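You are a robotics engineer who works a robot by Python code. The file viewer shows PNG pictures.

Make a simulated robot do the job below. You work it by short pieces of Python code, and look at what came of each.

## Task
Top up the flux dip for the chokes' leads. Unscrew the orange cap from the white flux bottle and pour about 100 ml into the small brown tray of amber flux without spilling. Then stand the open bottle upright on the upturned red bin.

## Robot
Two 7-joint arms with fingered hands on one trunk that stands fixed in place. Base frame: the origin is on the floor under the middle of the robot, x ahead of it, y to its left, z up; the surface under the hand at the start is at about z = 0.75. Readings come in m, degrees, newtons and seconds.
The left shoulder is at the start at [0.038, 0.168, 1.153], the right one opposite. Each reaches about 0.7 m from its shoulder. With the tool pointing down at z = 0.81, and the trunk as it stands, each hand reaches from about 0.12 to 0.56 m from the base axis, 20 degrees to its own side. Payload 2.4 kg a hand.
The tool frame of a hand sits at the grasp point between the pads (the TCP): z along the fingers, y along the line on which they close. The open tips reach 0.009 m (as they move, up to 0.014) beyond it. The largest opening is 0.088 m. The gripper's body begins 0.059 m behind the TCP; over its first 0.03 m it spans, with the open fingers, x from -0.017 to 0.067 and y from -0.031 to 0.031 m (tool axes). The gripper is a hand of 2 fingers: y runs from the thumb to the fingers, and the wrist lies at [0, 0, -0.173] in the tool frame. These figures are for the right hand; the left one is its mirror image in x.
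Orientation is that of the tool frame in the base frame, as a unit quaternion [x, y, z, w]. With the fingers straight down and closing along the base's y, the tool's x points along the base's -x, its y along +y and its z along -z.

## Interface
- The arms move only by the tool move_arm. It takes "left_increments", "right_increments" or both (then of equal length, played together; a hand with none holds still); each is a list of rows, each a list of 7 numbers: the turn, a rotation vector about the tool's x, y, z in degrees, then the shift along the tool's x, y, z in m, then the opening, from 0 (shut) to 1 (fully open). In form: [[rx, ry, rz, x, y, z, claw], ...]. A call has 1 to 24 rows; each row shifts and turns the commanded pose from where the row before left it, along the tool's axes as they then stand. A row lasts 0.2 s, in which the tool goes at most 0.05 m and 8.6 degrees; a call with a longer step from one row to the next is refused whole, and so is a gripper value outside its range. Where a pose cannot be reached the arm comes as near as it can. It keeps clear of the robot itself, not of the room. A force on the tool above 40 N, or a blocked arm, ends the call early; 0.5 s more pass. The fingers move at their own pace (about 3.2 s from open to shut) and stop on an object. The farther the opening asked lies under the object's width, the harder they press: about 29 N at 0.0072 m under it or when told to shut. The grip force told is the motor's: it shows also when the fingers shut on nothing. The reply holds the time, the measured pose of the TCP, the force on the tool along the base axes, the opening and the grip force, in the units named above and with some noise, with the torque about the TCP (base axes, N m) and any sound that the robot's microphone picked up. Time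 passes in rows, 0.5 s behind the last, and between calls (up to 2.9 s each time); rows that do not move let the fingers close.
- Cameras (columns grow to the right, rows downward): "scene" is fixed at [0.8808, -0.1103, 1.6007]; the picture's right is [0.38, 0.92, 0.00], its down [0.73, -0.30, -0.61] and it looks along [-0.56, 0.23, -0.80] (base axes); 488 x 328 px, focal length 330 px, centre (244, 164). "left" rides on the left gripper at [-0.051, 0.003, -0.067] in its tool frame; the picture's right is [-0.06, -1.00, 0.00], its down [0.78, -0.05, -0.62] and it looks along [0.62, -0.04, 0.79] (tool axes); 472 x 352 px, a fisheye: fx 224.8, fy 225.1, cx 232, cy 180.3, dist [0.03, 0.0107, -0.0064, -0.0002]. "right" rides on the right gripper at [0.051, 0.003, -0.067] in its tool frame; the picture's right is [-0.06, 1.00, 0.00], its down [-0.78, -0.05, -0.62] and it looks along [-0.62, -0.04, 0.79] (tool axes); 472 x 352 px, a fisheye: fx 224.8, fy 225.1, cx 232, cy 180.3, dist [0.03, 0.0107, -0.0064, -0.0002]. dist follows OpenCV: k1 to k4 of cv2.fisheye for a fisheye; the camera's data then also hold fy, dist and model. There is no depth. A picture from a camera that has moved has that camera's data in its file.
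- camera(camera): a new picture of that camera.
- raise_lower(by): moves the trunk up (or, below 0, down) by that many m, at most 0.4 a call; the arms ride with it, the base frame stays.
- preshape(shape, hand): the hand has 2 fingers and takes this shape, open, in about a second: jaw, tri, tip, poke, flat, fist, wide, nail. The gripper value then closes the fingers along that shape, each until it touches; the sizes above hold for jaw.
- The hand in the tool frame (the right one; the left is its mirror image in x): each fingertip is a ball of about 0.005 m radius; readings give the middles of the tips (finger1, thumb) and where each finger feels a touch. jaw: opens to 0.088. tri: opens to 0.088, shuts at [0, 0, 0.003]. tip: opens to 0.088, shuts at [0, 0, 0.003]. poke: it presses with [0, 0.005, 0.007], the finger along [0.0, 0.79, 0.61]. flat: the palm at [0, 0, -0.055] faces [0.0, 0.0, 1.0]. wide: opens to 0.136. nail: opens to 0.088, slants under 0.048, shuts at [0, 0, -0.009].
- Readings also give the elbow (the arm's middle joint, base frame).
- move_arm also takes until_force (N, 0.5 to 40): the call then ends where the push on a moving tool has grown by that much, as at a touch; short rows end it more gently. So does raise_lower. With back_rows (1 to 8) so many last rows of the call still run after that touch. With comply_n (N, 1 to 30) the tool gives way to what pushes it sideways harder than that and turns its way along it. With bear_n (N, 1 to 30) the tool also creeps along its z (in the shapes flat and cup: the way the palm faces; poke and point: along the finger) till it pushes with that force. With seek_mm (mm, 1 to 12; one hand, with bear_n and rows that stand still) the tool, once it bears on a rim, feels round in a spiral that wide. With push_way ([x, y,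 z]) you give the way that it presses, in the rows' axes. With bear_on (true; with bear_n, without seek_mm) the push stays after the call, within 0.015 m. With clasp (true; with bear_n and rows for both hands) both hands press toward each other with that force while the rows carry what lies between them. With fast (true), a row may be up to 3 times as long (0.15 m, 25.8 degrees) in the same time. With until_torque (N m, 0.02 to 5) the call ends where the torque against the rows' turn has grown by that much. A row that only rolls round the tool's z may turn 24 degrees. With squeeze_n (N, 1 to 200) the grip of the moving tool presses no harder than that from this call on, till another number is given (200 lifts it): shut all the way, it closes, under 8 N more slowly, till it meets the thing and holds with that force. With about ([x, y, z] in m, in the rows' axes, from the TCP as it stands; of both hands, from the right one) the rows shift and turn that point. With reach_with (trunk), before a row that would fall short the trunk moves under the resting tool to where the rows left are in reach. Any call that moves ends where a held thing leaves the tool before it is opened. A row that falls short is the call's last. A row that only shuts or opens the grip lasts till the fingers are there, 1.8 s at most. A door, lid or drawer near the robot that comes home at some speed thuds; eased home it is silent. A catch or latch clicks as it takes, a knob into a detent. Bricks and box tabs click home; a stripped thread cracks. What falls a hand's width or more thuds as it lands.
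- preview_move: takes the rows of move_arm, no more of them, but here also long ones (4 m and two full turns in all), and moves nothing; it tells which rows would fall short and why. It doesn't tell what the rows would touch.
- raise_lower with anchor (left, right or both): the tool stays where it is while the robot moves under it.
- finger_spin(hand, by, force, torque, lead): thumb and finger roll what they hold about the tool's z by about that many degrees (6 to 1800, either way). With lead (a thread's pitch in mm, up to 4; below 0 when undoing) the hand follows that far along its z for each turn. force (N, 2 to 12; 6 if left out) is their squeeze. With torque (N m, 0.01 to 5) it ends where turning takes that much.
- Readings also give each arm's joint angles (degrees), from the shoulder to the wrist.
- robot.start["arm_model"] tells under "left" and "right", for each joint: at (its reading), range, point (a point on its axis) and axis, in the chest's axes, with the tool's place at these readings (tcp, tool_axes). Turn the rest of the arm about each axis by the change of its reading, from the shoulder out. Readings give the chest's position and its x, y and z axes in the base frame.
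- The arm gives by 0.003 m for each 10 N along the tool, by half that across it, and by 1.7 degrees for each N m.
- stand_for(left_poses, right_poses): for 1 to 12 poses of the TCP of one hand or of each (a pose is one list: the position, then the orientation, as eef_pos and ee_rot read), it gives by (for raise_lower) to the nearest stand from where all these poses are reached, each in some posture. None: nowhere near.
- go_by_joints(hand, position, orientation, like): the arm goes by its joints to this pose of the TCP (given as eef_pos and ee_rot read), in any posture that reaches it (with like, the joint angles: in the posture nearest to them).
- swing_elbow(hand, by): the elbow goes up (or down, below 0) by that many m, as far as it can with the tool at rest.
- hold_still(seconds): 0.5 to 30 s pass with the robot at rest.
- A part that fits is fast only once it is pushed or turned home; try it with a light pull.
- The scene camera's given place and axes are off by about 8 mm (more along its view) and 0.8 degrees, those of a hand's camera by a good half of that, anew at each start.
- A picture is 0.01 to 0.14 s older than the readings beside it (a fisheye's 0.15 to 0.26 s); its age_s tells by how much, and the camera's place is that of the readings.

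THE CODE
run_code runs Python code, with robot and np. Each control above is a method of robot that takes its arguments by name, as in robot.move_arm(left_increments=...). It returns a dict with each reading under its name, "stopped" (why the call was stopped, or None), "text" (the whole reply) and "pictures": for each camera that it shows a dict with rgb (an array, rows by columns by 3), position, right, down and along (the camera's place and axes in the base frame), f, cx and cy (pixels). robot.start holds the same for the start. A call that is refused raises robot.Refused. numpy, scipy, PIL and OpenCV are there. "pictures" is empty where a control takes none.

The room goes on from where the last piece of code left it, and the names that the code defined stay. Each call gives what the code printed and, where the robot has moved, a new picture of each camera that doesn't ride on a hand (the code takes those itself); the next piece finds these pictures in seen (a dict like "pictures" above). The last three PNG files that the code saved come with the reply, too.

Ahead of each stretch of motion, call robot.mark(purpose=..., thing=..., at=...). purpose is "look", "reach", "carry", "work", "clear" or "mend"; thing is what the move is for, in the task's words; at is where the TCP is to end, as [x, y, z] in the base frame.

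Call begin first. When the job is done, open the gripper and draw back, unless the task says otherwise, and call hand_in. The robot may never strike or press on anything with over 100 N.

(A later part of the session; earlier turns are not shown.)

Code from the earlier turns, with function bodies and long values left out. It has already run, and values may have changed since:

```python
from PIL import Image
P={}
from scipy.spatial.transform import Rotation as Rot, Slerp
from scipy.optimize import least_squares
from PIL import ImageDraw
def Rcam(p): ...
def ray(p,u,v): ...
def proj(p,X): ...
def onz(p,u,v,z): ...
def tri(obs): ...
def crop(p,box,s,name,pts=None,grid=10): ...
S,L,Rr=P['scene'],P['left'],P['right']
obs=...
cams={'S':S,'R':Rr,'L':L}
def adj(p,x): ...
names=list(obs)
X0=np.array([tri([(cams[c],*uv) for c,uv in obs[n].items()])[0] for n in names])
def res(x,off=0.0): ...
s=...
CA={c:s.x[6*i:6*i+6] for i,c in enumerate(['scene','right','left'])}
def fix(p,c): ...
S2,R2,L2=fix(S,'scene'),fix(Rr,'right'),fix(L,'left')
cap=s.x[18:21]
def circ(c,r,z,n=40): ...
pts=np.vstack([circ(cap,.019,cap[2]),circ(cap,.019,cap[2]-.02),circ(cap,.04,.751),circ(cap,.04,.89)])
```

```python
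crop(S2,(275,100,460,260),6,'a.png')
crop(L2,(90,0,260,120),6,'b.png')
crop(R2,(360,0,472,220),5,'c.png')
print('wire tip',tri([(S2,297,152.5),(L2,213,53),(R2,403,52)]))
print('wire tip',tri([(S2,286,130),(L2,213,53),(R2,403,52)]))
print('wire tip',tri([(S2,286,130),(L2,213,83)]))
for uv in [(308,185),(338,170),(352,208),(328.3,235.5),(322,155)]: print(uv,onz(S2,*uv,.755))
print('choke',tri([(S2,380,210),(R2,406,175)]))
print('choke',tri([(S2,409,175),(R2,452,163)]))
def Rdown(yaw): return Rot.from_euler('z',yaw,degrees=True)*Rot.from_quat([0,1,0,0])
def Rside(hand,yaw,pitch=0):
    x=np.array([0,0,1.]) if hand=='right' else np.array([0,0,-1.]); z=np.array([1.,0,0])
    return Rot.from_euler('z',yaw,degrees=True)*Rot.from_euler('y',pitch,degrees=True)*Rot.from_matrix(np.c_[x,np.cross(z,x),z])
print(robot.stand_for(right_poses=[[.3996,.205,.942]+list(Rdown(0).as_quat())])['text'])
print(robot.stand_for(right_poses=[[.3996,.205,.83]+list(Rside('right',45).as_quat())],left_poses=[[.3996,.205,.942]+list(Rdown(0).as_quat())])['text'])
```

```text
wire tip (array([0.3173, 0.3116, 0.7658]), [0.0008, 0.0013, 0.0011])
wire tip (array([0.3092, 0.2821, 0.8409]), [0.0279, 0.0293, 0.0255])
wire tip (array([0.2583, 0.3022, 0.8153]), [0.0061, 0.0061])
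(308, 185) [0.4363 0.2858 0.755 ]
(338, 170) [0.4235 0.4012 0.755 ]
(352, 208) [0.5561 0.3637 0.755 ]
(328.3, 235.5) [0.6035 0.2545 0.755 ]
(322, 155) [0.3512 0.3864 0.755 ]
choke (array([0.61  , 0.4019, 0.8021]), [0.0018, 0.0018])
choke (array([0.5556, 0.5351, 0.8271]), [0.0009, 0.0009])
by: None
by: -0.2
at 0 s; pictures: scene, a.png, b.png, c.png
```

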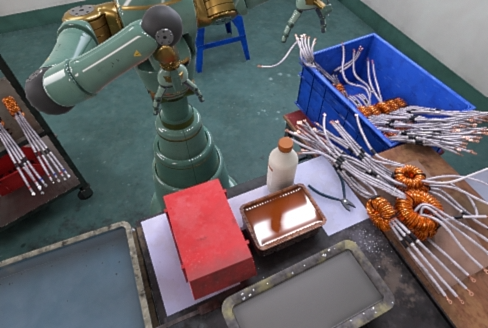

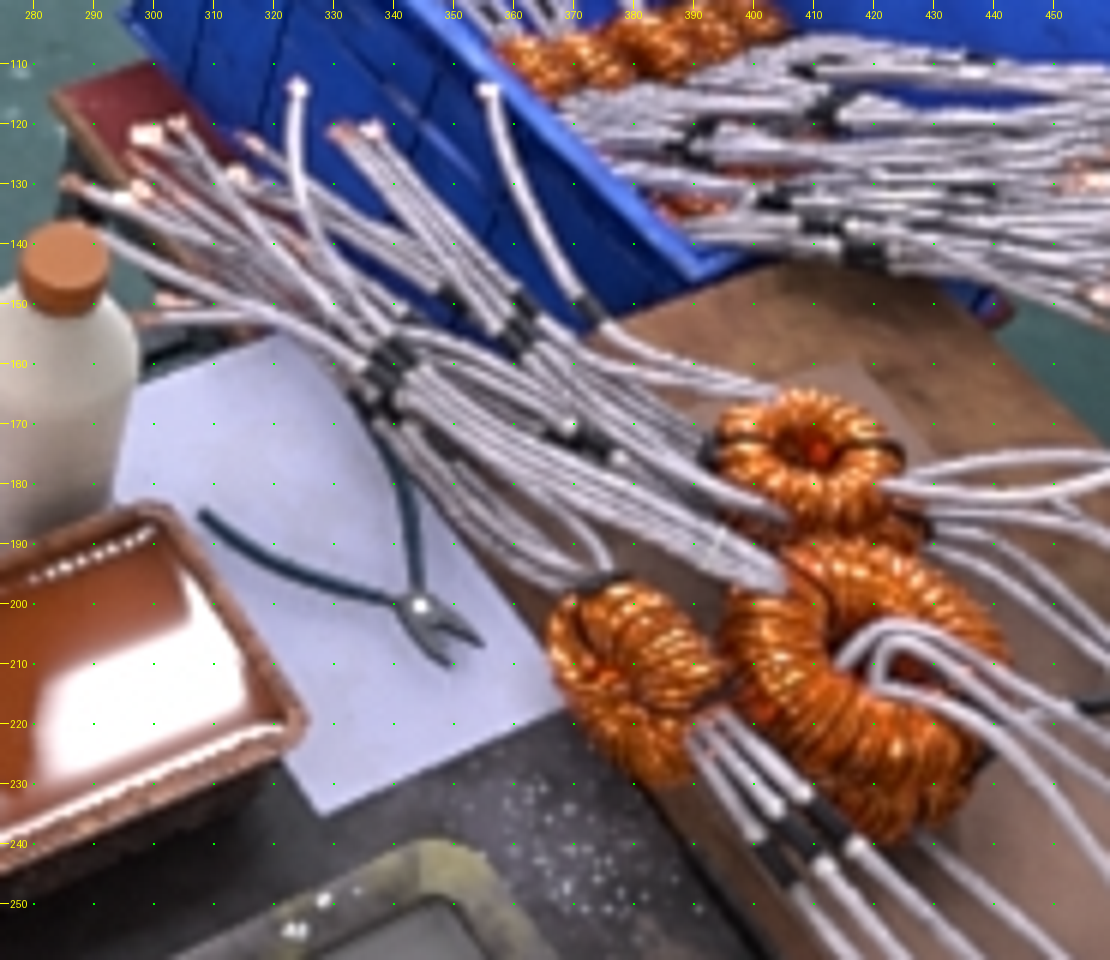

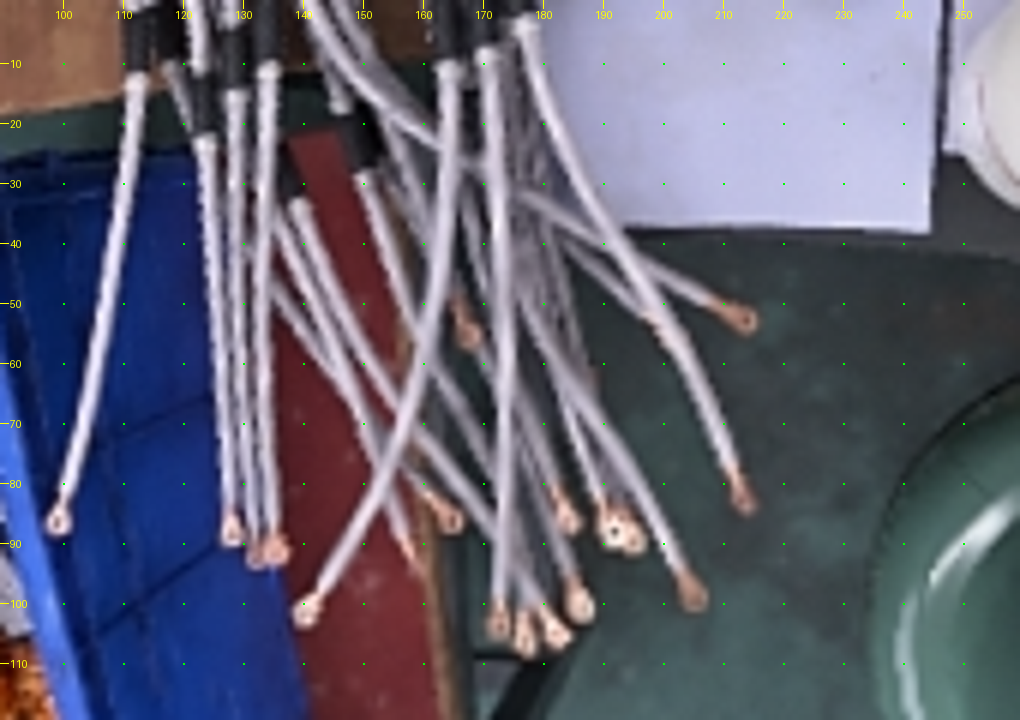

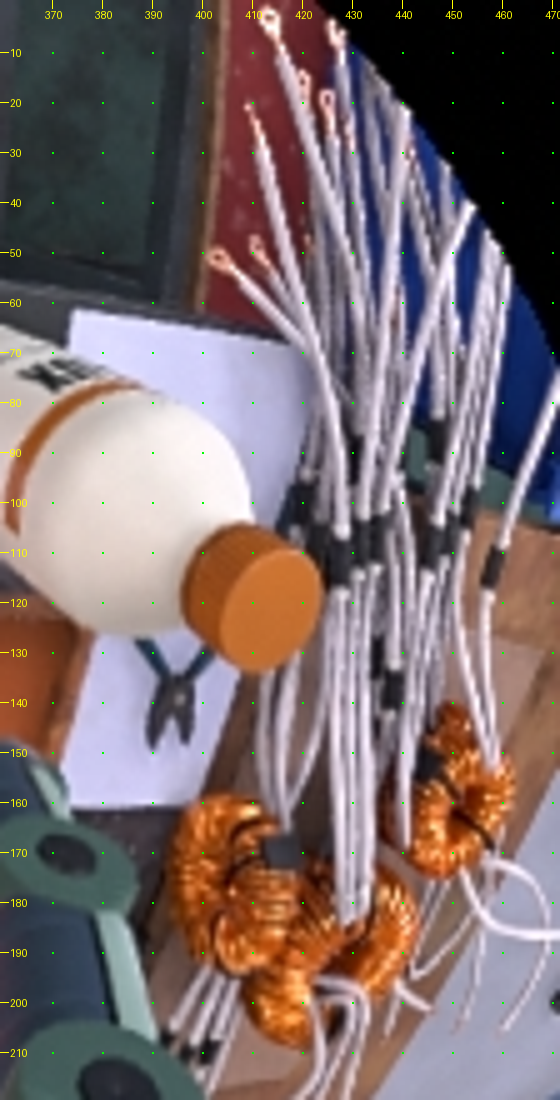

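```python
AM=robot.start['arm_model']
CH0=np.array(robot.start['chest position']); CR0=np.array(robot.start['chest axes']).T
def fk(h,q,ch=CH0,cr=CR0):
    m=AM[h]; R=np.eye(3); t=np.zeros(3); pts=[]
    for i in range(7):
        p=np.array(m['point'][i]); a=np.array(m['axis'][i]); a/=np.linalg.norm(a)
        pts.append(ch+cr@(R@p+t))
        Ri=Rot.from_rotvec(a*np.radians(q[i]-m['at'][i])).as_matrix()
        t=t+R@(p-Ri@p); R=R@Ri
    return ch+cr@(R@np.array(m['tcp'])+t), Rot.from_matrix(cr@R@np.array(m['tool_axes']).T), np.array(pts)
for h in('left','right'):
    p,R,pts=fk(h,robot.start[h+'_joint angles']); print(p,R.as_quat(),pts[3])
def ik(h,pos,R,q0,dz=0,w=1e-5):
    rg=np.array(AM[h]['range']); ch=CH0+[0,0,dz]; q0=np.clip(q0,rg[:,0]+.1,rg[:,1]-.1)
    def f(q):
        p,Rq,_=fk(h,q,ch); return np.r_[p-pos,.2*(Rq*R.inv()).as_rotvec(),w*(q-q0)]
    s=least_squares(f,q0,bounds=(rg[:,0],rg[:,1]),x_scale=50,max_nfev=60)
    return s.x,np.linalg.norm(s.fun[:6]),fk(h,s.x,ch)[2][3]
def pourpose(hand,yaw,tilt,lip,hl=.115,rl=.015,pitch=0):
    # tilt>0 : top goes to the right of the approach
    R0=Rside(hand,yaw,pitch); ax=np.array([np.cos(np.radians(yaw)),np.sin(np.radians(yaw)),0])
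    d=np.cross(ax,[0,0,1.])*np.sign(tilt)
    T=Rot.from_rotvec(ax*np.radians(tilt))
    return np.array(lip)-T.apply(np.array([0,0,hl])+rl*d), T*R0
def PQ(p,R): return [float(x) for x in p]+[float(x) for x in R.as_quat()]
for yaw in (30,45,55,65):
    g=PQ([.3996,.205,.835],Rside('right',yaw))
    pp=[PQ(*pourpose('right',yaw,t,[.505,.15,.885])) for t in (60,80,100)]
    print(yaw,robot.stand_for(right_poses=[g])['text'],robot.stand_for(right_poses=pp)['text'],np.round(pp[1][:3],3))
for yaw in (0,-15,15):
    g=PQ([.3996,.205,.835],Rside('left',yaw))
    pp=[PQ(*pourpose('left',yaw,t,[.525,.18,.875])) for t in (60,80,100)]
    print('L',yaw,robot.stand_for(left_poses=[g])['text'],robot.stand_for(left_poses=pp)['text'],np.round(pp[1][:3],3))
for yaw in (-20,-35,-50): print('L bin',yaw,robot.stand_for(left_poses=[PQ([.46,-.05,.95],Rside('left',yaw))])['text'])
for xy in [(.4,.17),(.4,.14),(.4,.11),(.37,.11),(.35,.08)]:
    print(xy,robot.stand_for(right_poses=[PQ([*xy,z],Rdown(0)) for z in (.942,.99)])['text'])
print('Lcap',robot.stand_for(left_poses=[PQ([.3996,.205,z],Rdown(0)) for z in (.942,.99)])['text'])
```

```text
[0.3139 0.268  1.1925] [-0.0001  1.     -0.0006  0.001 ] [0.1364 0.4009 1.2471]
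[ 0.3509 -0.0388  1.1265] [-0.0001  1.     -0.0002  0.0016] [ 0.2915 -0.2561  1.1884]
30 by: -0.3 by: -0.2 [0.447 0.25  0.88 ]
45 by: -0.1 by: -0.2 [0.423 0.232 0.88 ]
55 by: -0.1 by: -0.1 [0.41  0.216 0.88 ]
65 by: -0.1 by: -0.1 [0.4   0.199 0.88 ]
L 0 by: 0.0 by: -0.1 [0.525 0.296 0.87 ]
L -15 by: 0.0 by: -0.2 [0.555 0.292 0.87 ]
L 15 by: 0.0 by: -0.1 [0.495 0.292 0.87 ]
L bin -20 by: 0.0
L bin -35 by: 0.0
L bin -50 by: 0.0
(0.4, 0.17) by: 0.0
(0.4, 0.14) by: 0.0
(0.4, 0.11) by: 0.0
(0.37, 0.11) by: 0.0
(0.35, 0.08) by: 0.0
Lcap by: 0.0
at 0 s; pictures: scene
```

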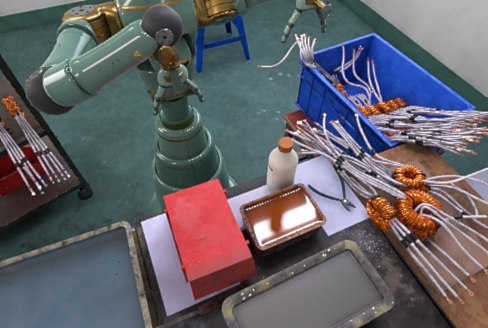

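```python
def cur(r,h): return np.array(r[h+'_eef_pos']),Rot.from_quat(r[h+'_ee_rot'])
def simpath(h,q,poses,dz=0,n=12,verbose=True):
    p0,R0,_=fk(h,q,CH0+[0,0,dz]); q=np.array(q,float)
    for p1,R1 in poses:
        sl=Slerp([0,1],Rot.concatenate([R0,R1])); em=0; m6=999
        for t in np.linspace(0,1,n+1)[1:]:
            q,e,el=ik(h,p0+(np.array(p1)-p0)*t,sl(t),q,dz); em=max(em,e); m6=min(m6,abs(q[5]))
        if verbose: print('  ',np.round(p1,3),np.round(q),'err %.4f'%em,'min|j6| %.0f'%m6,'elbow',np.round(el,2))
        p0,R0=np.array(p1),R1
    return q
qL,qR=robot.start['left_joint angles'],robot.start['right_joint angles']
for dz in (0,-.1):
    print('A left',dz)
    simpath('left',qL,[([.31,.205,.85],Rside('left',0)),([.41,.205,.835],Rside('left',0)),([.40,.13,.85],Rside('left',-10)),([.50,.29,.9],Rside('left',0))]+[pourpose('left',0,t,[.525,.18,.875]) for t in (60,100)]+[([.46,-.05,.95],Rside('left',-30))],dz)
for dz in (-.15,):
    print('B right',dz)
    simpath('right',qR,[([.34,.135,.87],Rside('right',50)),([.406,.213,.835],Rside('right',50))]+[pourpose('right',50,t,[.505,.15,.885]) for t in (60,100)]+[([.46,-.05,.95],Rside('right',20))],dz)
# finger geometry
pR,RR=cur(robot.start,'right')
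for uv in [(273/3,680/3),(299/3,545/3),(342/3,505/3),(1152/3,655/3),(1118/3,512/3),(1078/3,475/3),(375/3,960/3),(1085/3,975/3)]:
    o,d=ray(R2,*uv); o=RR.inv().apply(o-pR); d=RR.inv().apply(d)
    print(np.round(uv),o+d*(0.006-o[0])/d[0],o+d*(0-o[0])/d[0])
```

```text
A left 0
   [0.31  0.205 0.85 ] [ 108.  114. -147.  143.  -24.  -25.  172.] err 0.1395 min|j6| 25 elbow [-0.05  0.42  1.11]
   [0.41  0.205 0.835] [-11.   4.   4. 100. -29.   7. 123.] err 0.1648 min|j6| 7 elbow [-0.01  0.19  0.89]
   [0.4  0.13 0.85] [-13.   7.  -7. 105. -30.   3. 124.] err 0.0000 min|j6| 3 elbow [-0.02  0.19  0.89]
   [0.5  0.29 0.9 ] [  7.  27.  -2.  91. -18.  -4. 135.] err 0.0000 min|j6| 0 elbow [0.08 0.29 0.91]
   [0.525 0.287 0.83 ] [ 17.  11.  12.  66. -50.  18.  86.] err 0.0000 min|j6| 1 elbow [0.12 0.22 0.9 ]
   [0.525 0.291 0.91 ] [ 14.  34. -13.  86. -56.  -8.  81.] err 0.0000 min|j6| 0 elbow [0.1  0.31 0.93]
   [ 0.46 -0.05  0.95] [ 15.   5. -33. 104.  -7. -21. 107.] err 0.0000 min|j6| 15 elbow [0.11 0.18 0.89]
A left -0.1
   [0.31  0.205 0.85 ] [ 118.  126. -147.  144.  -27.  -15.  172.] err 0.0880 min|j6| 15 elbow [-0.09  0.4   0.97]
   [0.41  0.205 0.835] [ 124.   97. -147.  139.  -10.  -36.  172.] err 0.1150 min|j6| 19 elbow [0.03 0.44 1.02]
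   [0.4  0.13 0.85] [  3.  44. -36. 127. -49. -40. 170.] err 0.1210 min|j6| 36 elbow [0.06 0.34 0.85]
   [0.5  0.29 0.9 ] [ 16.  55. -22. 108. -27. -27. 172.] err 0.0000 min|j6| 27 elbow [0.09 0.38 0.9 ]
   [0.525 0.287 0.83 ] [ 24.  51. -38.  91. -58. -26. 143.] err 0.0000 min|j6| 26 elbow [0.12 0.37 0.89]
   [0.525 0.291 0.91 ] [ 42.  65. -55. 103. -35. -34.  95.] err 0.0000 min|j6| 27 elbow [0.13 0.4  0.96]
   [ 0.46 -0.05  0.95] [ 36.  17. -47. 117. -10. -44. 132.] err 0.0000 min|j6| 36 elbow [0.19 0.23 0.84]
B right -0.15
   [0.34  0.135 0.87 ] [ 10.   1. -44. 125.   9. -39.  87.] err 0.0000 min|j6| 39 elbow [ 0.08 -0.15  0.74]
   [0.406 0.213 0.835] [ 22. -11. -45.  93.   9. -24.  86.] err 0.0000 min|j6| 24 elbow [ 0.13 -0.1   0.76]
   [0.423 0.219 0.84 ] [ 17. -23. -33.  89.  26. -28. 115.] err 0.0000 min|j6| 24 elbow [ 0.11 -0.05  0.77]
   [0.42  0.221 0.92 ] [ 25. -23. -36.  97.  16. -39. 172.] err 0.0063 min|j6| 29 elbow [ 0.14 -0.05  0.78]
   [ 0.46 -0.05  0.95] [ 37.  29. -37. 129.  -3. -56. 132.] err 0.0000 min|j6| 45 elbow [ 0.19 -0.29  0.81]
[ 91. 227.] [ 0.006  -0.0442 -0.0272] [ 0.     -0.0502 -0.0222]
[100. 182.] [ 0.006  -0.0525 -0.0045] [ 0.     -0.0596  0.0035]
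[114. 168.] [ 0.006  -0.0498  0.0042] [ 0.     -0.0566  0.0134]
[384. 218.] [ 0.006   0.044  -0.0274] [ 0.      0.0495 -0.0224]
[373. 171.] [ 0.006   0.0522 -0.0037] [0.     0.0588 0.0043]
[359. 158.] [0.006  0.0503 0.0048] [0.     0.0567 0.014 ]
[125. 320.] [ 0.006  -0.0233 -0.0532] [ 0.     -0.0266 -0.0516]
[362. 325.] [ 0.006   0.0255 -0.0555] [ 0.      0.0286 -0.0542]
at 0 s; pictures: none, as the robot has not moved
```

```python
W=[]
for o in [[(S2,324,114),(L2,141,101),(R2,454,41)],[(S2,356,114),(L2,99,86)],[(S2,286,130),(L2,205,98),(R2,413,3)],[(L2,213,83),(R2,409,21)],[(S2,298,121.5),(L2,186,100)],[(S2,304,120),(L2,172.5,103)],[(S2,336,121),(L2,128,88)],[(S2,338,160),(R2,429,110)]]:
    X,e=tri(o); W.append(X); print(X,e)
for yaw in (10,20,30,40):
    pp=[PQ(*pourpose('left',yaw,t,[.515,.17,.88])) for t in (40,60,80,100)]
    print('L',yaw,robot.stand_for(left_poses=pp)['text'],np.round(pp[2][:3],3))
lp=[PQ([.32,.205,.84],Rside('left',0)),PQ([.403,.205,.835],Rside('left',0)),PQ([.39,.125,.85],Rside('left',0)),PQ([.46,-.05,.95],Rside('left',-30))]+[PQ(*pourpose('left',25,t,[.515,.17,.88])) for t in (40,60,80,100)]
rp=[PQ([.39,.125,z],Rdown(0)) for z in (.955,1.0)]+[PQ([.40,.10,.762],Rdown(0))]
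print(robot.stand_for(left_poses=lp,right_poses=rp)['text'])
def rows_to(p0,R0,wps,claw,vs=.04,vr=7.5,ease=True):
    """wps: list of (pos,R); returns increments in tool axes, and poses"""
    rows=[];poses=[];p,R=np.array(p0,float),R0
    for k,w in enumerate(wps):
        p1,R1=np.array(w[0],float),w[1]; c=w[2] if len(w)>2 else claw
        n=max(1,int(np.ceil(max(np.linalg.norm(p1-p)/vs,np.degrees((R.inv()*R1).magnitude())/vr)-1e-6)))
        sl=Slerp([0,1],Rot.concatenate([R,R1])); pa=p.copy()
        for t in np.linspace(0,1,n+1)[1:]:
            pn,Rn=pa+(p1-pa)*t,sl(t)
            rows.append([float(v) for v in np.r_[np.degrees((R.inv()*Rn).as_rotvec()),R.inv().apply(pn-p),c]]); poses.append((pn,Rn)); p,R=pn,Rn
    return rows,poses
rows,_=rows_to(*cur(robot.start,'left'),[([.31,.205,.84],Rside('left',0))],1)
r=robot.preview_move(left_increments=rows); print(r)
```

```text
[0.2392 0.4515 0.8039] [0.008, 0.0211, 0.0287]
[0.2535 0.578  0.78  ] [0.0004, 0.0004]
[0.2104 0.3276 0.7599] [0.001, 0.0023, 0.0017]
[0.2519 0.3098 0.7744] [0.0003, 0.0003]
[0.2174 0.3654 0.793 ] [0.0005, 0.0005]
[0.2029 0.4004 0.7729] [0.001, 0.001]
[0.237  0.5135 0.7555] [0.0009, 0.0009]
[0.4244 0.3841 0.8139] [0.0014, 0.0014]
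L 10 by: -0.1 [0.495 0.284 0.875]
L 20 by: -0.1 [0.475 0.279 0.875]
L 30 by: -0.1 [0.457 0.27  0.875]
L 40 by: -0.1 [0.441 0.259 0.875]
by: -0.1
{'stopped': None, 'text': 'left hand would fall short: row 5, 6, 7, 8, 9, 10, 11, 12, 13 (row 5: joint 4 at its end (1 is at the shoulder); short by 0.014 m and 4.0 degrees; another posture of the arm reaches the last pose; with reach_with the robot looks for a place from which the rows are in reach)\nleft fingertips at the last pose, as now bent (base frame): [[0.311, 0.254, 0.842], [0.311, 0.155, 0.842]]', 'left hand would fall short': 'row 5, 6, 7, 8, 9, 10, 11, 12, 13 (row 5: joint 4 at its end (1 is at the shoulder); short by 0.014 m and 4.0 degrees; another posture of the arm reaches the last pose; with reach_with the robot looks for a place from which the rows are in reach)', 'left fingertips at the last pose, as now bent (base frame)': [[0.311, 0.254, 0.842], [0.311, 0.155, 0.842]], 'pictures': {}}
at 0 s; pictures: scene
```

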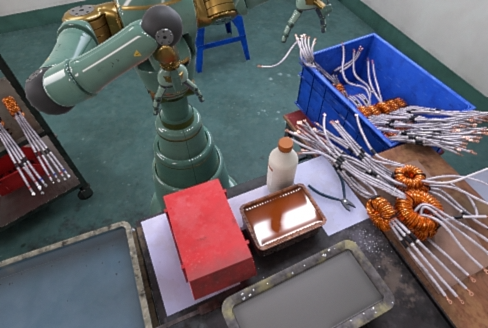

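```python
for yaw in (0,20,40):
  for t in (40,60,80,100):
    print(yaw,t,robot.stand_for(left_poses=[PQ(*pourpose('left',yaw,t,[.515,.17,.88]))])['text'],end=' | ')
  print()
pL,RL=cur(robot.start,'left')
def lp(pitch,yaw=0): return Rside('left',yaw,pitch)
cands={
'a':[([.32,.26,1.05],lp(84)),([.32,.24,.95],lp(68)),([.315,.22,.88],lp(42)),([.31,.205,.845],lp(0))],
'b':[([.32,.25,1.0],lp(86)),([.32,.23,.9],lp(70)),([.315,.215,.86],lp(42)),([.31,.205,.84],lp(0))],
'c':[([.33,.30,1.05],lp(80,-10)),([.33,.29,.95],lp(60,-20)),([.32,.25,.88],lp(35,-20)),([.31,.215,.845],lp(0,-8))],
}
for k,w in cands.items():
    rows,_=rows_to(pL,RL,w,1,.045,8.2); print(k,len(rows),robot.preview_move(left_increments=rows)['text'])
    simpath('left',qL,w)
```

```text
0 40 by: -0.1 | 0 60 by: -0.1 | 0 80 by: -0.1 | 0 100 by: 0.0 | 
20 40 by: -0.1 | 20 60 by: -0.1 | 20 80 by: 0.0 | 20 100 by: 0.0 | 
40 40 by: -0.1 | 40 60 by: 0.0 | 40 80 by: 0.0 | 40 100 by: 0.0 | 
a 17 left hand would fall short: row 9, 10, 11, 12, 13, 14, 15 (row 9: joint 4 at its end (1 is at the shoulder); short by 0.008 m and 3.0 degrees; another posture of the arm reaches the last pose; with reach_with the robot looks for a place from which the rows are in reach)
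left fingertips at the last pose, as now bent (base frame): [[0.311, 0.253, 0.847], [0.311, 0.154, 0.847]]
   [0.32 0.26 1.05] [ 126.   77. -109.  125.   98.  -92.  137.] err 0.0000 min|j6| 92 elbow [0.11 0.42 1.19]
   [0.32 0.24 0.95] [ 111.   82. -120.  139.   62.  -69.  152.] err 0.0000 min|j6| 69 elbow [0.1  0.43 1.16]
   [0.315 0.22  0.88 ] [  8.  76. -48. 142.  -2. -61. 172.] err 0.0000 min|j6| 61 elbow [0.06 0.42 1.07]
   [0.31  0.205 0.845] [-30. -10.  16. 115. -62.  21. 151.] err 0.0000 min|j6| 3 elbow [-0.09  0.13  0.92]
b 18 left hand would fall short: row 18 (row 18: the arm would meet the robot's body; short by 0.003 m and 5.0 degrees; another posture of the arm reaches the last pose; with reach_with the robot looks for a place from which the rows are in reach)
left fingertips at the last pose, as now bent (base frame): [[0.311, 0.253, 0.843], [0.311, 0.154, 0.843]]
   [0.32 0.25 1.  ] [ 119.   75. -113.  126.   92.  -85.  140.] err 0.0000 min|j6| 85 elbow [0.12 0.42 1.18]
   [0.32 0.23 0.9 ] [ 103.   76. -123.  135.   53.  -63.  159.] err 0.0000 min|j6| 63 elbow [0.13 0.42 1.15]
   [0.315 0.215 0.86 ] [  8.  73. -50. 138.  -6. -61. 172.] err 0.0000 min|j6| 60 elbow [0.06 0.42 1.05]
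   [0.31  0.205 0.84 ] [-29. -10.  16. 114. -61.  22. 149.] err 0.0000 min|j6| 1 elbow [-0.09  0.12  0.92]
c 16 left hand would fall short: row 11, 12, 13, 14, 15, 16 (row 11: joint 3, 7 at its end (1 is at the shoulder); short by 0.005 m and 2.0 degrees; another posture of the arm reaches the last pose; with reach_with the robot looks for a place from which the rows are in reach)
left fingertips at the last pose, as now bent (base frame): [[0.318, 0.262, 0.847], [0.304, 0.164, 0.847]]
   [0.33 0.3  1.05] [ 126.   84. -109.  121.   95.  -91.  117.] err 0.0000 min|j6| 91 elbow [0.09 0.43 1.17]
   [0.33 0.29 0.95] [ 114.   98. -122.  131.   71.  -54.  108.] err 0.0000 min|j6| 54 elbow [0.03 0.44 1.13]
   [0.32 0.25 0.88] [ 106.   96. -147.  132.  -12.  -22.  172.] err 0.0082 min|j6| 22 elbow [0.03 0.44 1.13]
   [0.31  0.215 0.845] [ 109.  116. -147.  139.  -25.  -15.  172.] err 0.1308 min|j6| 15 elbow [-0.06  0.42  1.1 ]
at 0 s; pictures: scene
```

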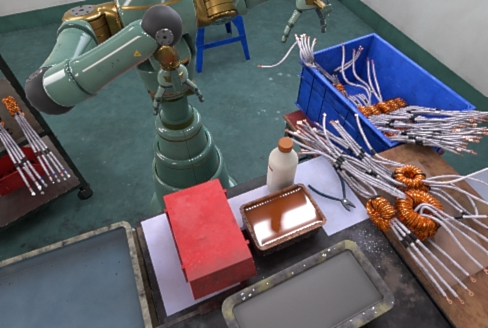

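```python
from scipy.interpolate import PchipInterpolator
from scipy.spatial.transform import RotationSpline
def smooth(p0,R0,wps,vs=.042,vr=7.8,n=None,ease=True):
    Ps=np.array([p0]+[w[0] for w in wps],float); Rs=Rot.concatenate([R0]+[w[1] for w in wps])
    d=[max(np.linalg.norm(Ps[i+1]-Ps[i])/vs,np.degrees((Rs[i].inv()*Rs[i+1]).magnitude())/vr,1e-3) for i in range(len(wps))]
    s=np.r_[0,np.cumsum(d)]
    fp=PchipInterpolator(s,Ps); fr=Slerp(s,Rs)
    N=n or int(np.ceil(s[-1]+(1 if ease and s[-1]>1 else 0)))
    w=np.ones(N)
    if ease and N>2: w[0]=w[-1]=.5
    ts=np.clip(np.cumsum(w)/w.sum()*s[-1],0,s[-1])
    return [(fp(t),fr(t)) for t in ts]
def torows(p0,R0,poses,claw):
    rows=[];p,R=np.array(p0,float),R0; cl=np.broadcast_to(claw,len(poses))
    for (pn,Rn),c in zip(poses,cl):
        rows.append([float(v) for v in np.r_[np.degrees((R.inv()*Rn).as_rotvec()),R.inv().apply(pn-p),c]]); p,R=np.array(pn,float),Rn
    return rows
B=np.array([.3996,.205])
def dirv(yaw): return np.array([np.cos(np.radians(yaw)),np.sin(np.radians(yaw)),0])
for yaw in (5,0,-8,-15):
    g=np.r_[B,.835]+.003*dirv(yaw); pre=g-.072*dirv(yaw)+[0,0,.012]
    w=[([.32,.25,1.0],lp(86)),([.32,.23,.9],lp(70)),([.32,.218,.862],lp(42,yaw/3)),(pre,lp(10,yaw)),(g,lp(0,yaw))]
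    rows=torows(pL,RL,smooth(pL,RL,w),1); print(yaw,len(rows),robot.preview_move(left_increments=rows)['text'])
```

```text
5 18 left hand would fall short: row 18 (row 18: the arm would meet the robot's body; short by 0.023 m and 2.0 degrees; another posture of the arm reaches the last pose; with reach_with the robot looks for a place from which the rows are in reach)
left fingertips at the last pose, as now bent (base frame): [[0.4, 0.254, 0.837], [0.409, 0.155, 0.837]]
0 18 every row is in reach
left fingertips at the last pose, as now bent (base frame): [[0.404, 0.254, 0.837], [0.404, 0.155, 0.837]]
-8 18 every row is in reach
left fingertips at the last pose, as now bent (base frame): [[0.411, 0.252, 0.837], [0.397, 0.154, 0.837]]
-15 18 every row is in reach
left fingertips at the last pose, as now bent (base frame): [[0.416, 0.25, 0.837], [0.391, 0.155, 0.837]]
at 0 s; pictures: scene
```

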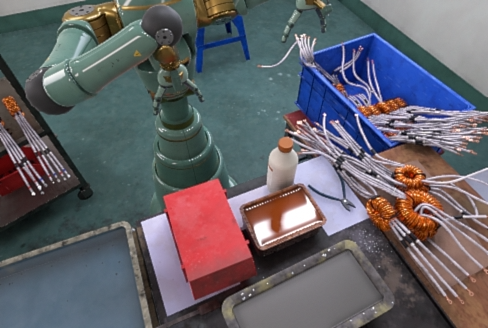

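```python
YG=-10
g=np.r_[B,.835]+.003*dirv(YG); pre=g-.072*dirv(YG)+[0,0,.010]
w=[([.32,.25,1.0],lp(86)),([.318,.232,.9],lp(70)),([.32,.222,.862],lp(42,YG/3)),(pre,lp(8,YG))]
rows=torows(pL,RL,smooth(pL,RL,w+[(g,lp(0,YG)),([.39,.125,.85],lp(0,-30))]),1); pv=robot.preview_move(left_increments=rows)['text']; print(len(rows),pv)
CMD={'left':(pL,RL),'right':cur(robot.start,'right')}; CL={'left':1.,'right':1.}
def show(r,hs=('left','right')):
    print('t',r.get('time'),'stopped:',r['stopped'])
    for h in hs:
        print(' ',h,r[h+'_eef_pos'],r[h+'_ee_rot'],'F',r[h+'_wrist_force'],'T',r[h+'_wrist_torque'],'w',r[h+'_width'],'g',r[h+'_grasp_force'],'\n     q',r[h+'_joint angles'],'el',r[h+'_elbow'])
    for k,v in r.items():
        if k not in robot.start: print('  >',k,':',v)
def move(left=None,right=None,cl=None,cr=None,preview=False,**kw):
    global last
    a={}
    if left is not None: a['left_increments']=torows(*CMD['left'],left,CL['left'] if cl is None else cl)
    if right is not None: a['right_increments']=torows(*CMD['right'],right,CL['right'] if cr is None else cr)
    if preview: return robot.preview_move(**a)['text']
    r=robot.move_arm(**a,**kw); last=r
    for h,ps in(('left',left),('right',right)):
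        if ps is not None:
            CL[h]=a[h+'_increments'][-1][6]
            CMD[h]=(np.array(ps[-1][0],float),ps[-1][1]) if not r['stopped'] else cur(r,h)
    return r
def pic(c): return fix(robot.camera(camera=c)['pictures'][c],c)
def save(p,name,s=3,pts=None): crop(p,(0,0,p['rgb'].shape[1],p['rgb'].shape[0]),s,name,pts,grid=20)
if 'every row' in pv:
    robot.mark(purpose='reach',thing='white flux bottle',at=[float(x) for x in g])
    r=robot.preshape(shape='wide',hand='left')
    r=move(left=smooth(*CMD['left'],w),cl=.86); print(r['text'])
    Lp=pic('left'); Rp=pic('right'); save(Lp,'a.png'); save(Rp,'b.png')
```

```text
21 every row is in reach
left fingertips at the last pose, as now bent (base frame): [[0.415, 0.165, 0.853], [0.366, 0.08, 0.852]]
time: 5.6
left_eef_pos: [0.3301, 0.2161, 0.8487]
left_ee_rot: [0.066, 0.752, -0.058, 0.654]
left_wrist_force: [0.2, 0.0, -0.3]
left_wrist_torque: [0.0, -0.03, -0.01]
left_width: 0.1183
left_grasp_force: 0.1
left_shape: wide
left_fingertips: [[0.0002, 0.0639, -0.0049], [0.0002, -0.0638, -0.0057]]
left_joint angles: [-31.1, 23.4, 2.0, 118.3, -62.4, 0.7, 172.6]
left_elbow: [-0.0828, 0.2777, 0.9322]
right_eef_pos: [0.3547, -0.0371, 1.1256]
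right_ee_rot: [0.001, 1.0, -0.001, -0.001]
right_wrist_force: [-0.4, -0.6, -0.4]
right_wrist_torque: [0.0, 0.01, -0.01]
right_width: 0.0881
right_grasp_force: 0.0
right_shape: jaw
right_fingertips: [[0.0003, 0.0498, 0.0046], [0.0001, -0.0503, 0.0028]]
right_joint angles: [99.4, 23.8, -65.2, 101.8, 101.1, -115.2, -8.5]
right_elbow: [0.2918, -0.2527, 1.1889]
left joints allow a turn about the tool's z of: [360.0, -140.0]
trunk travel left (down, up): [-0.382, 0.467]
chest position: [0.0199, -0.0011, 1.1535]
chest axes: [[0.9973, 0.0, -0.0733], [0.0, 1.0, -0.0004], [0.0733, 0.0004, 0.9973]]
at 6 s; pictures: scene, a.png, b.png
```

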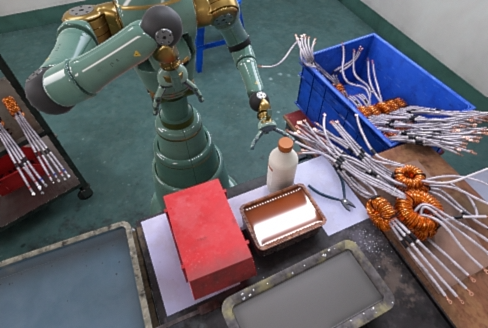

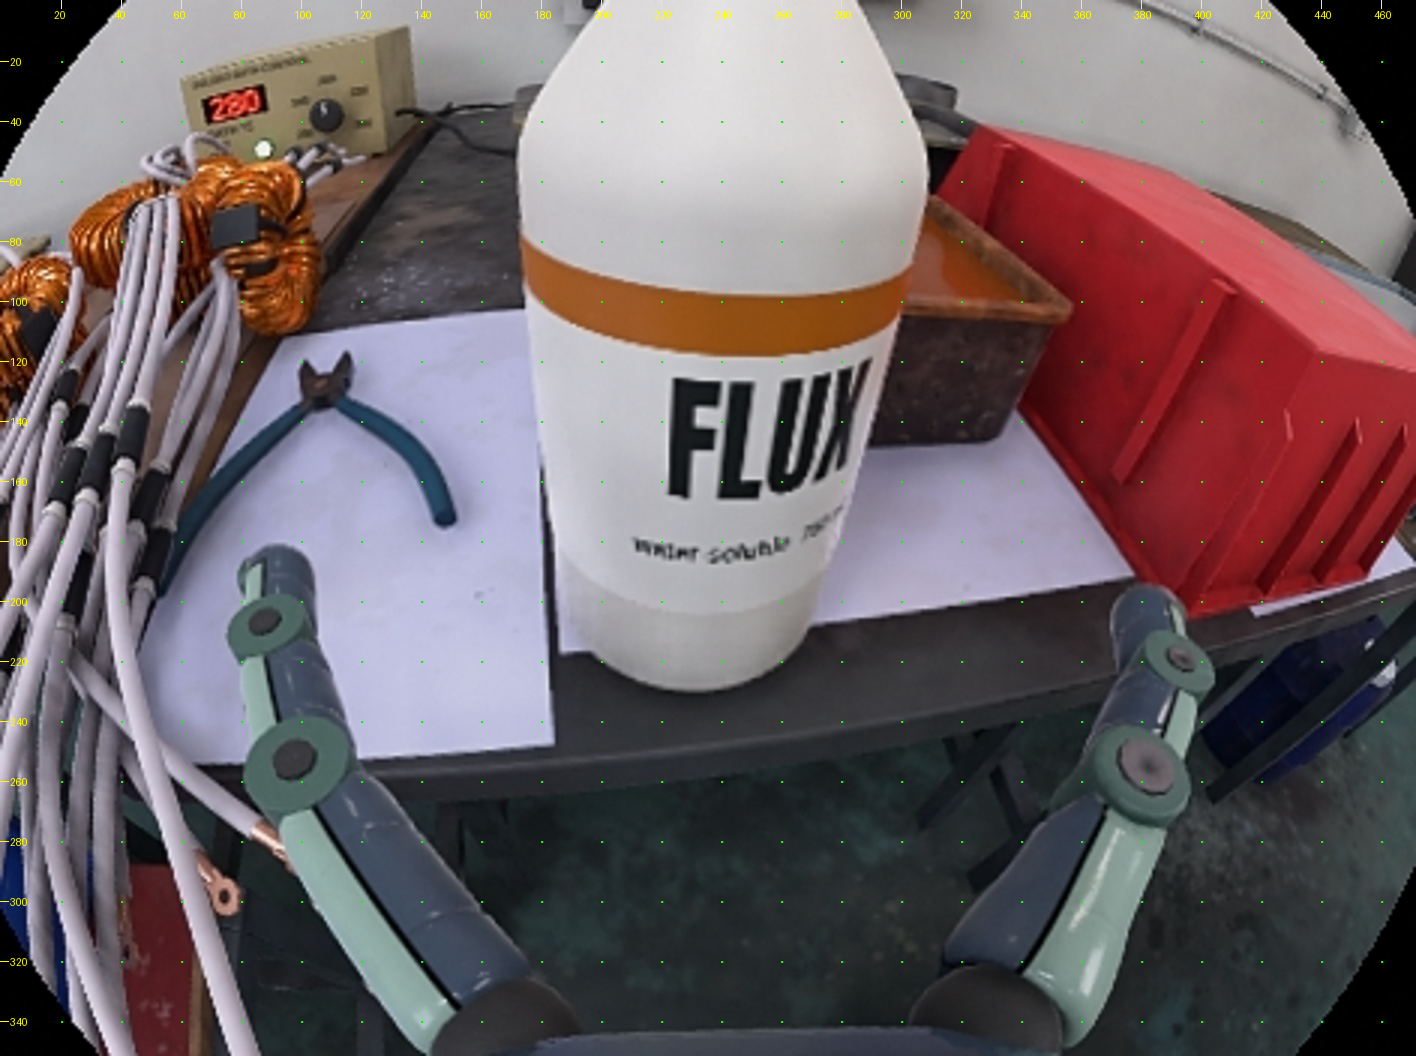

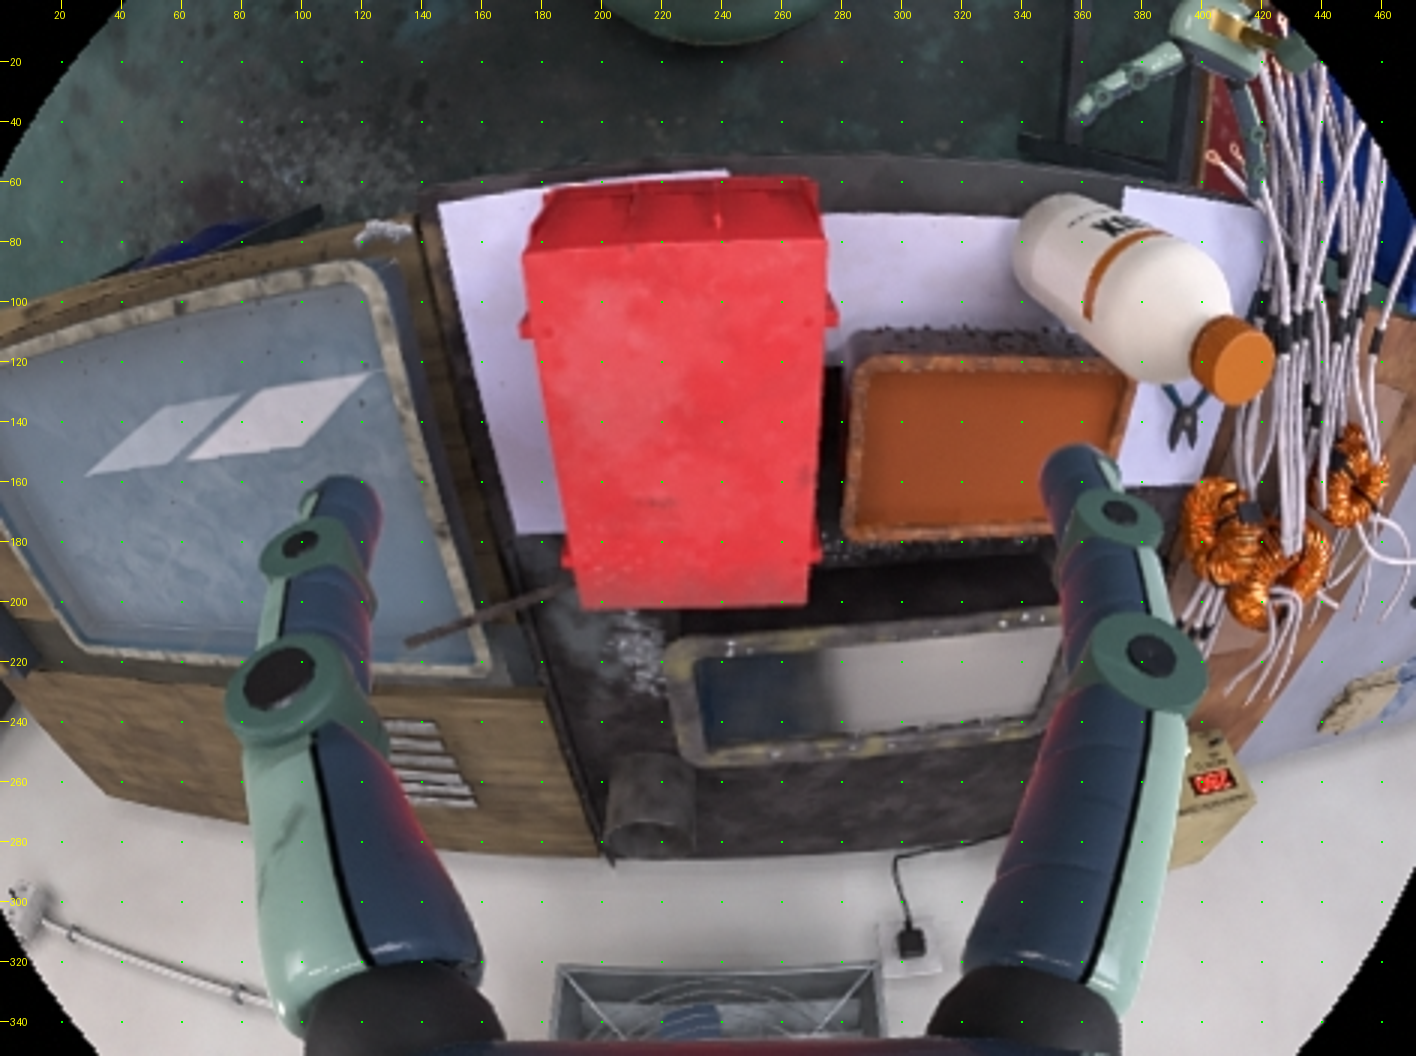

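```python
pl,Rl=cur(last,'left'); print(pl-CMD['left'][0],np.degrees((Rl*CMD['left'][1].inv()).as_rotvec()))
tips=pl+Rl.apply(np.array(last['left_fingertips']))
pts=np.vstack([circ(B,.039,.751,60),circ(B,.039,.885,60),circ(B,.039,.82,60),tips,[[.3506,.2494,.751],[.3763,.0205,.8623],[.6134,.018,.8626],[.4586,.0497,.82]]])
crop(Lp,(160,0,320,260),4,'a.png',proj(Lp,pts))
crop(Lp,(300,20,472,240),5,'b.png',proj(Lp,pts))
Sp=fix(seen['scene'],'scene')
crop(Lp,(60,160,140,280),6,'c.png',proj(Lp,pts))
print(proj(Lp,tips),proj(Rp,tips),proj(Sp,tips))
pr,Rr_=cur(last,'right'); print(proj(Rp,pr+Rr_.apply(np.array(last['right_fingertips']))))
```

```text
[-0.0015 -0.0009  0.0037] [-0.0562 -0.0208 -0.0765]
[[ 81.3468 181.1655]
 [383.0248 196.9935]] [[416.334   67.5999]
 [359.0777  42.6921]] [[294.5042 142.551 ]
 [252.9711 149.6154]]
[[355.1237 170.2307]
 [116.4405 181.7121]]
at 6 s; pictures: a.png, b.png, c.png
```

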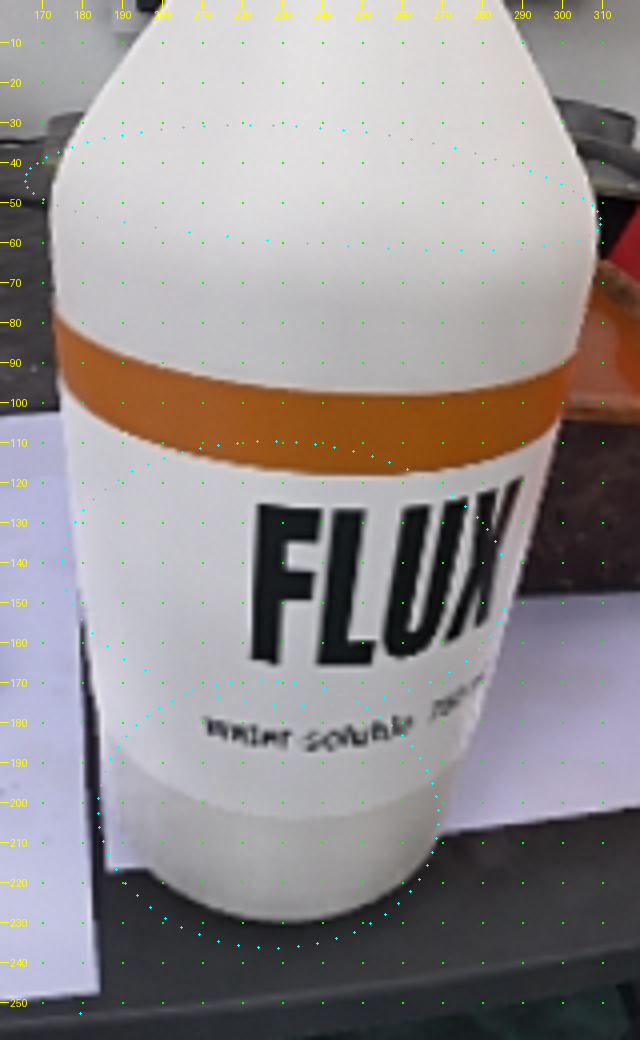

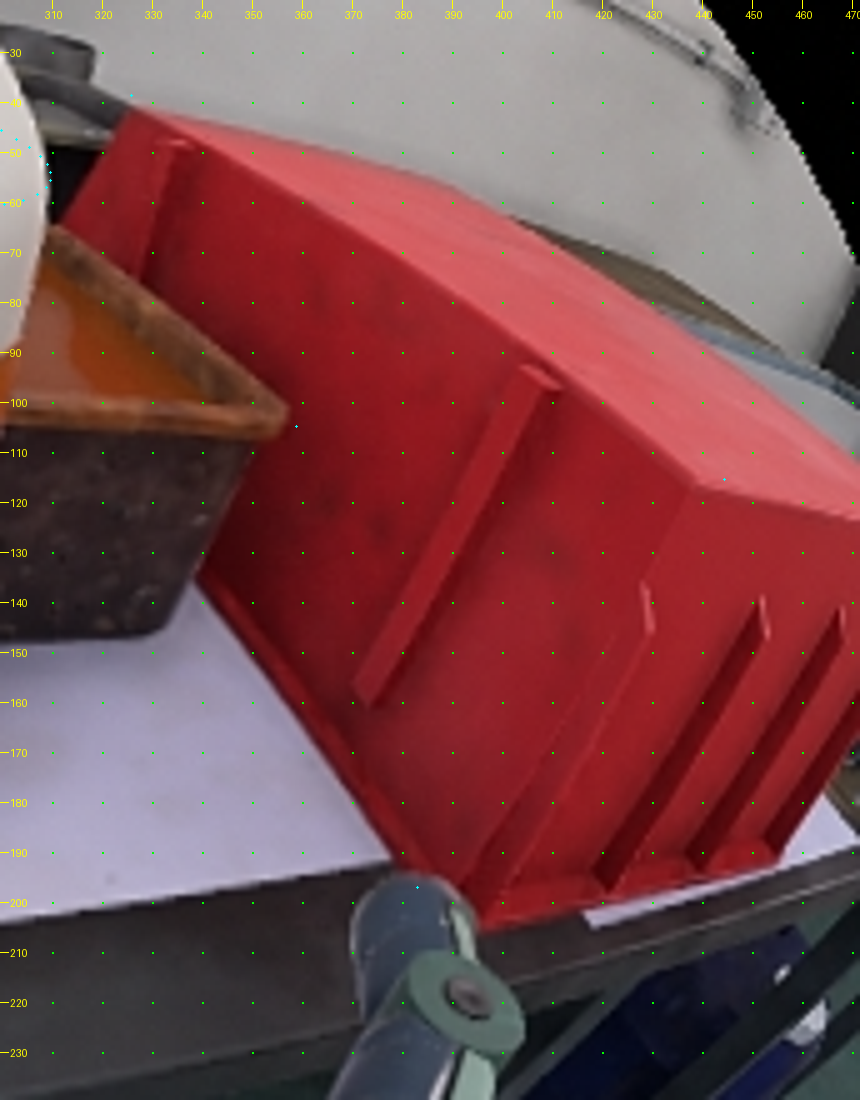

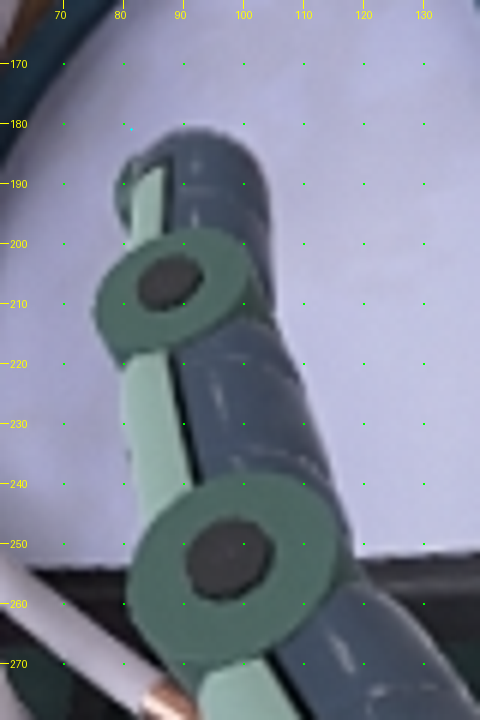

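```python
def sheet(items,name,s=8):
    ims=[]
    for it in items:
        crop(it[0],it[1],it[3] if len(it)>3 else s,'tmp.bmp',it[2] if len(it)>2 else None); ims.append(Image.open('tmp.bmp').copy())
    Wd=sum(i.width for i in ims)+5*len(ims); H=max(i.height for i in ims); o=Image.new('RGB',(Wd,H)); x=0
    for i in ims: o.paste(i,(x,0)); x+=i.width+5
    o.save(name)
sheet([(L,(105,160,150,215)),(L,(330,170,375,225)),(Rr,(85,148,135,203)),(Rr,(340,138,390,193))],'a.png',7)
sheet([(Rp,(345,10,435,75),proj(Rp,tips)),(Sp,(240,115,305,165),proj(Sp,tips))],'b.png',9)
```

```text
at 6 s; pictures: a.png, b.png
```

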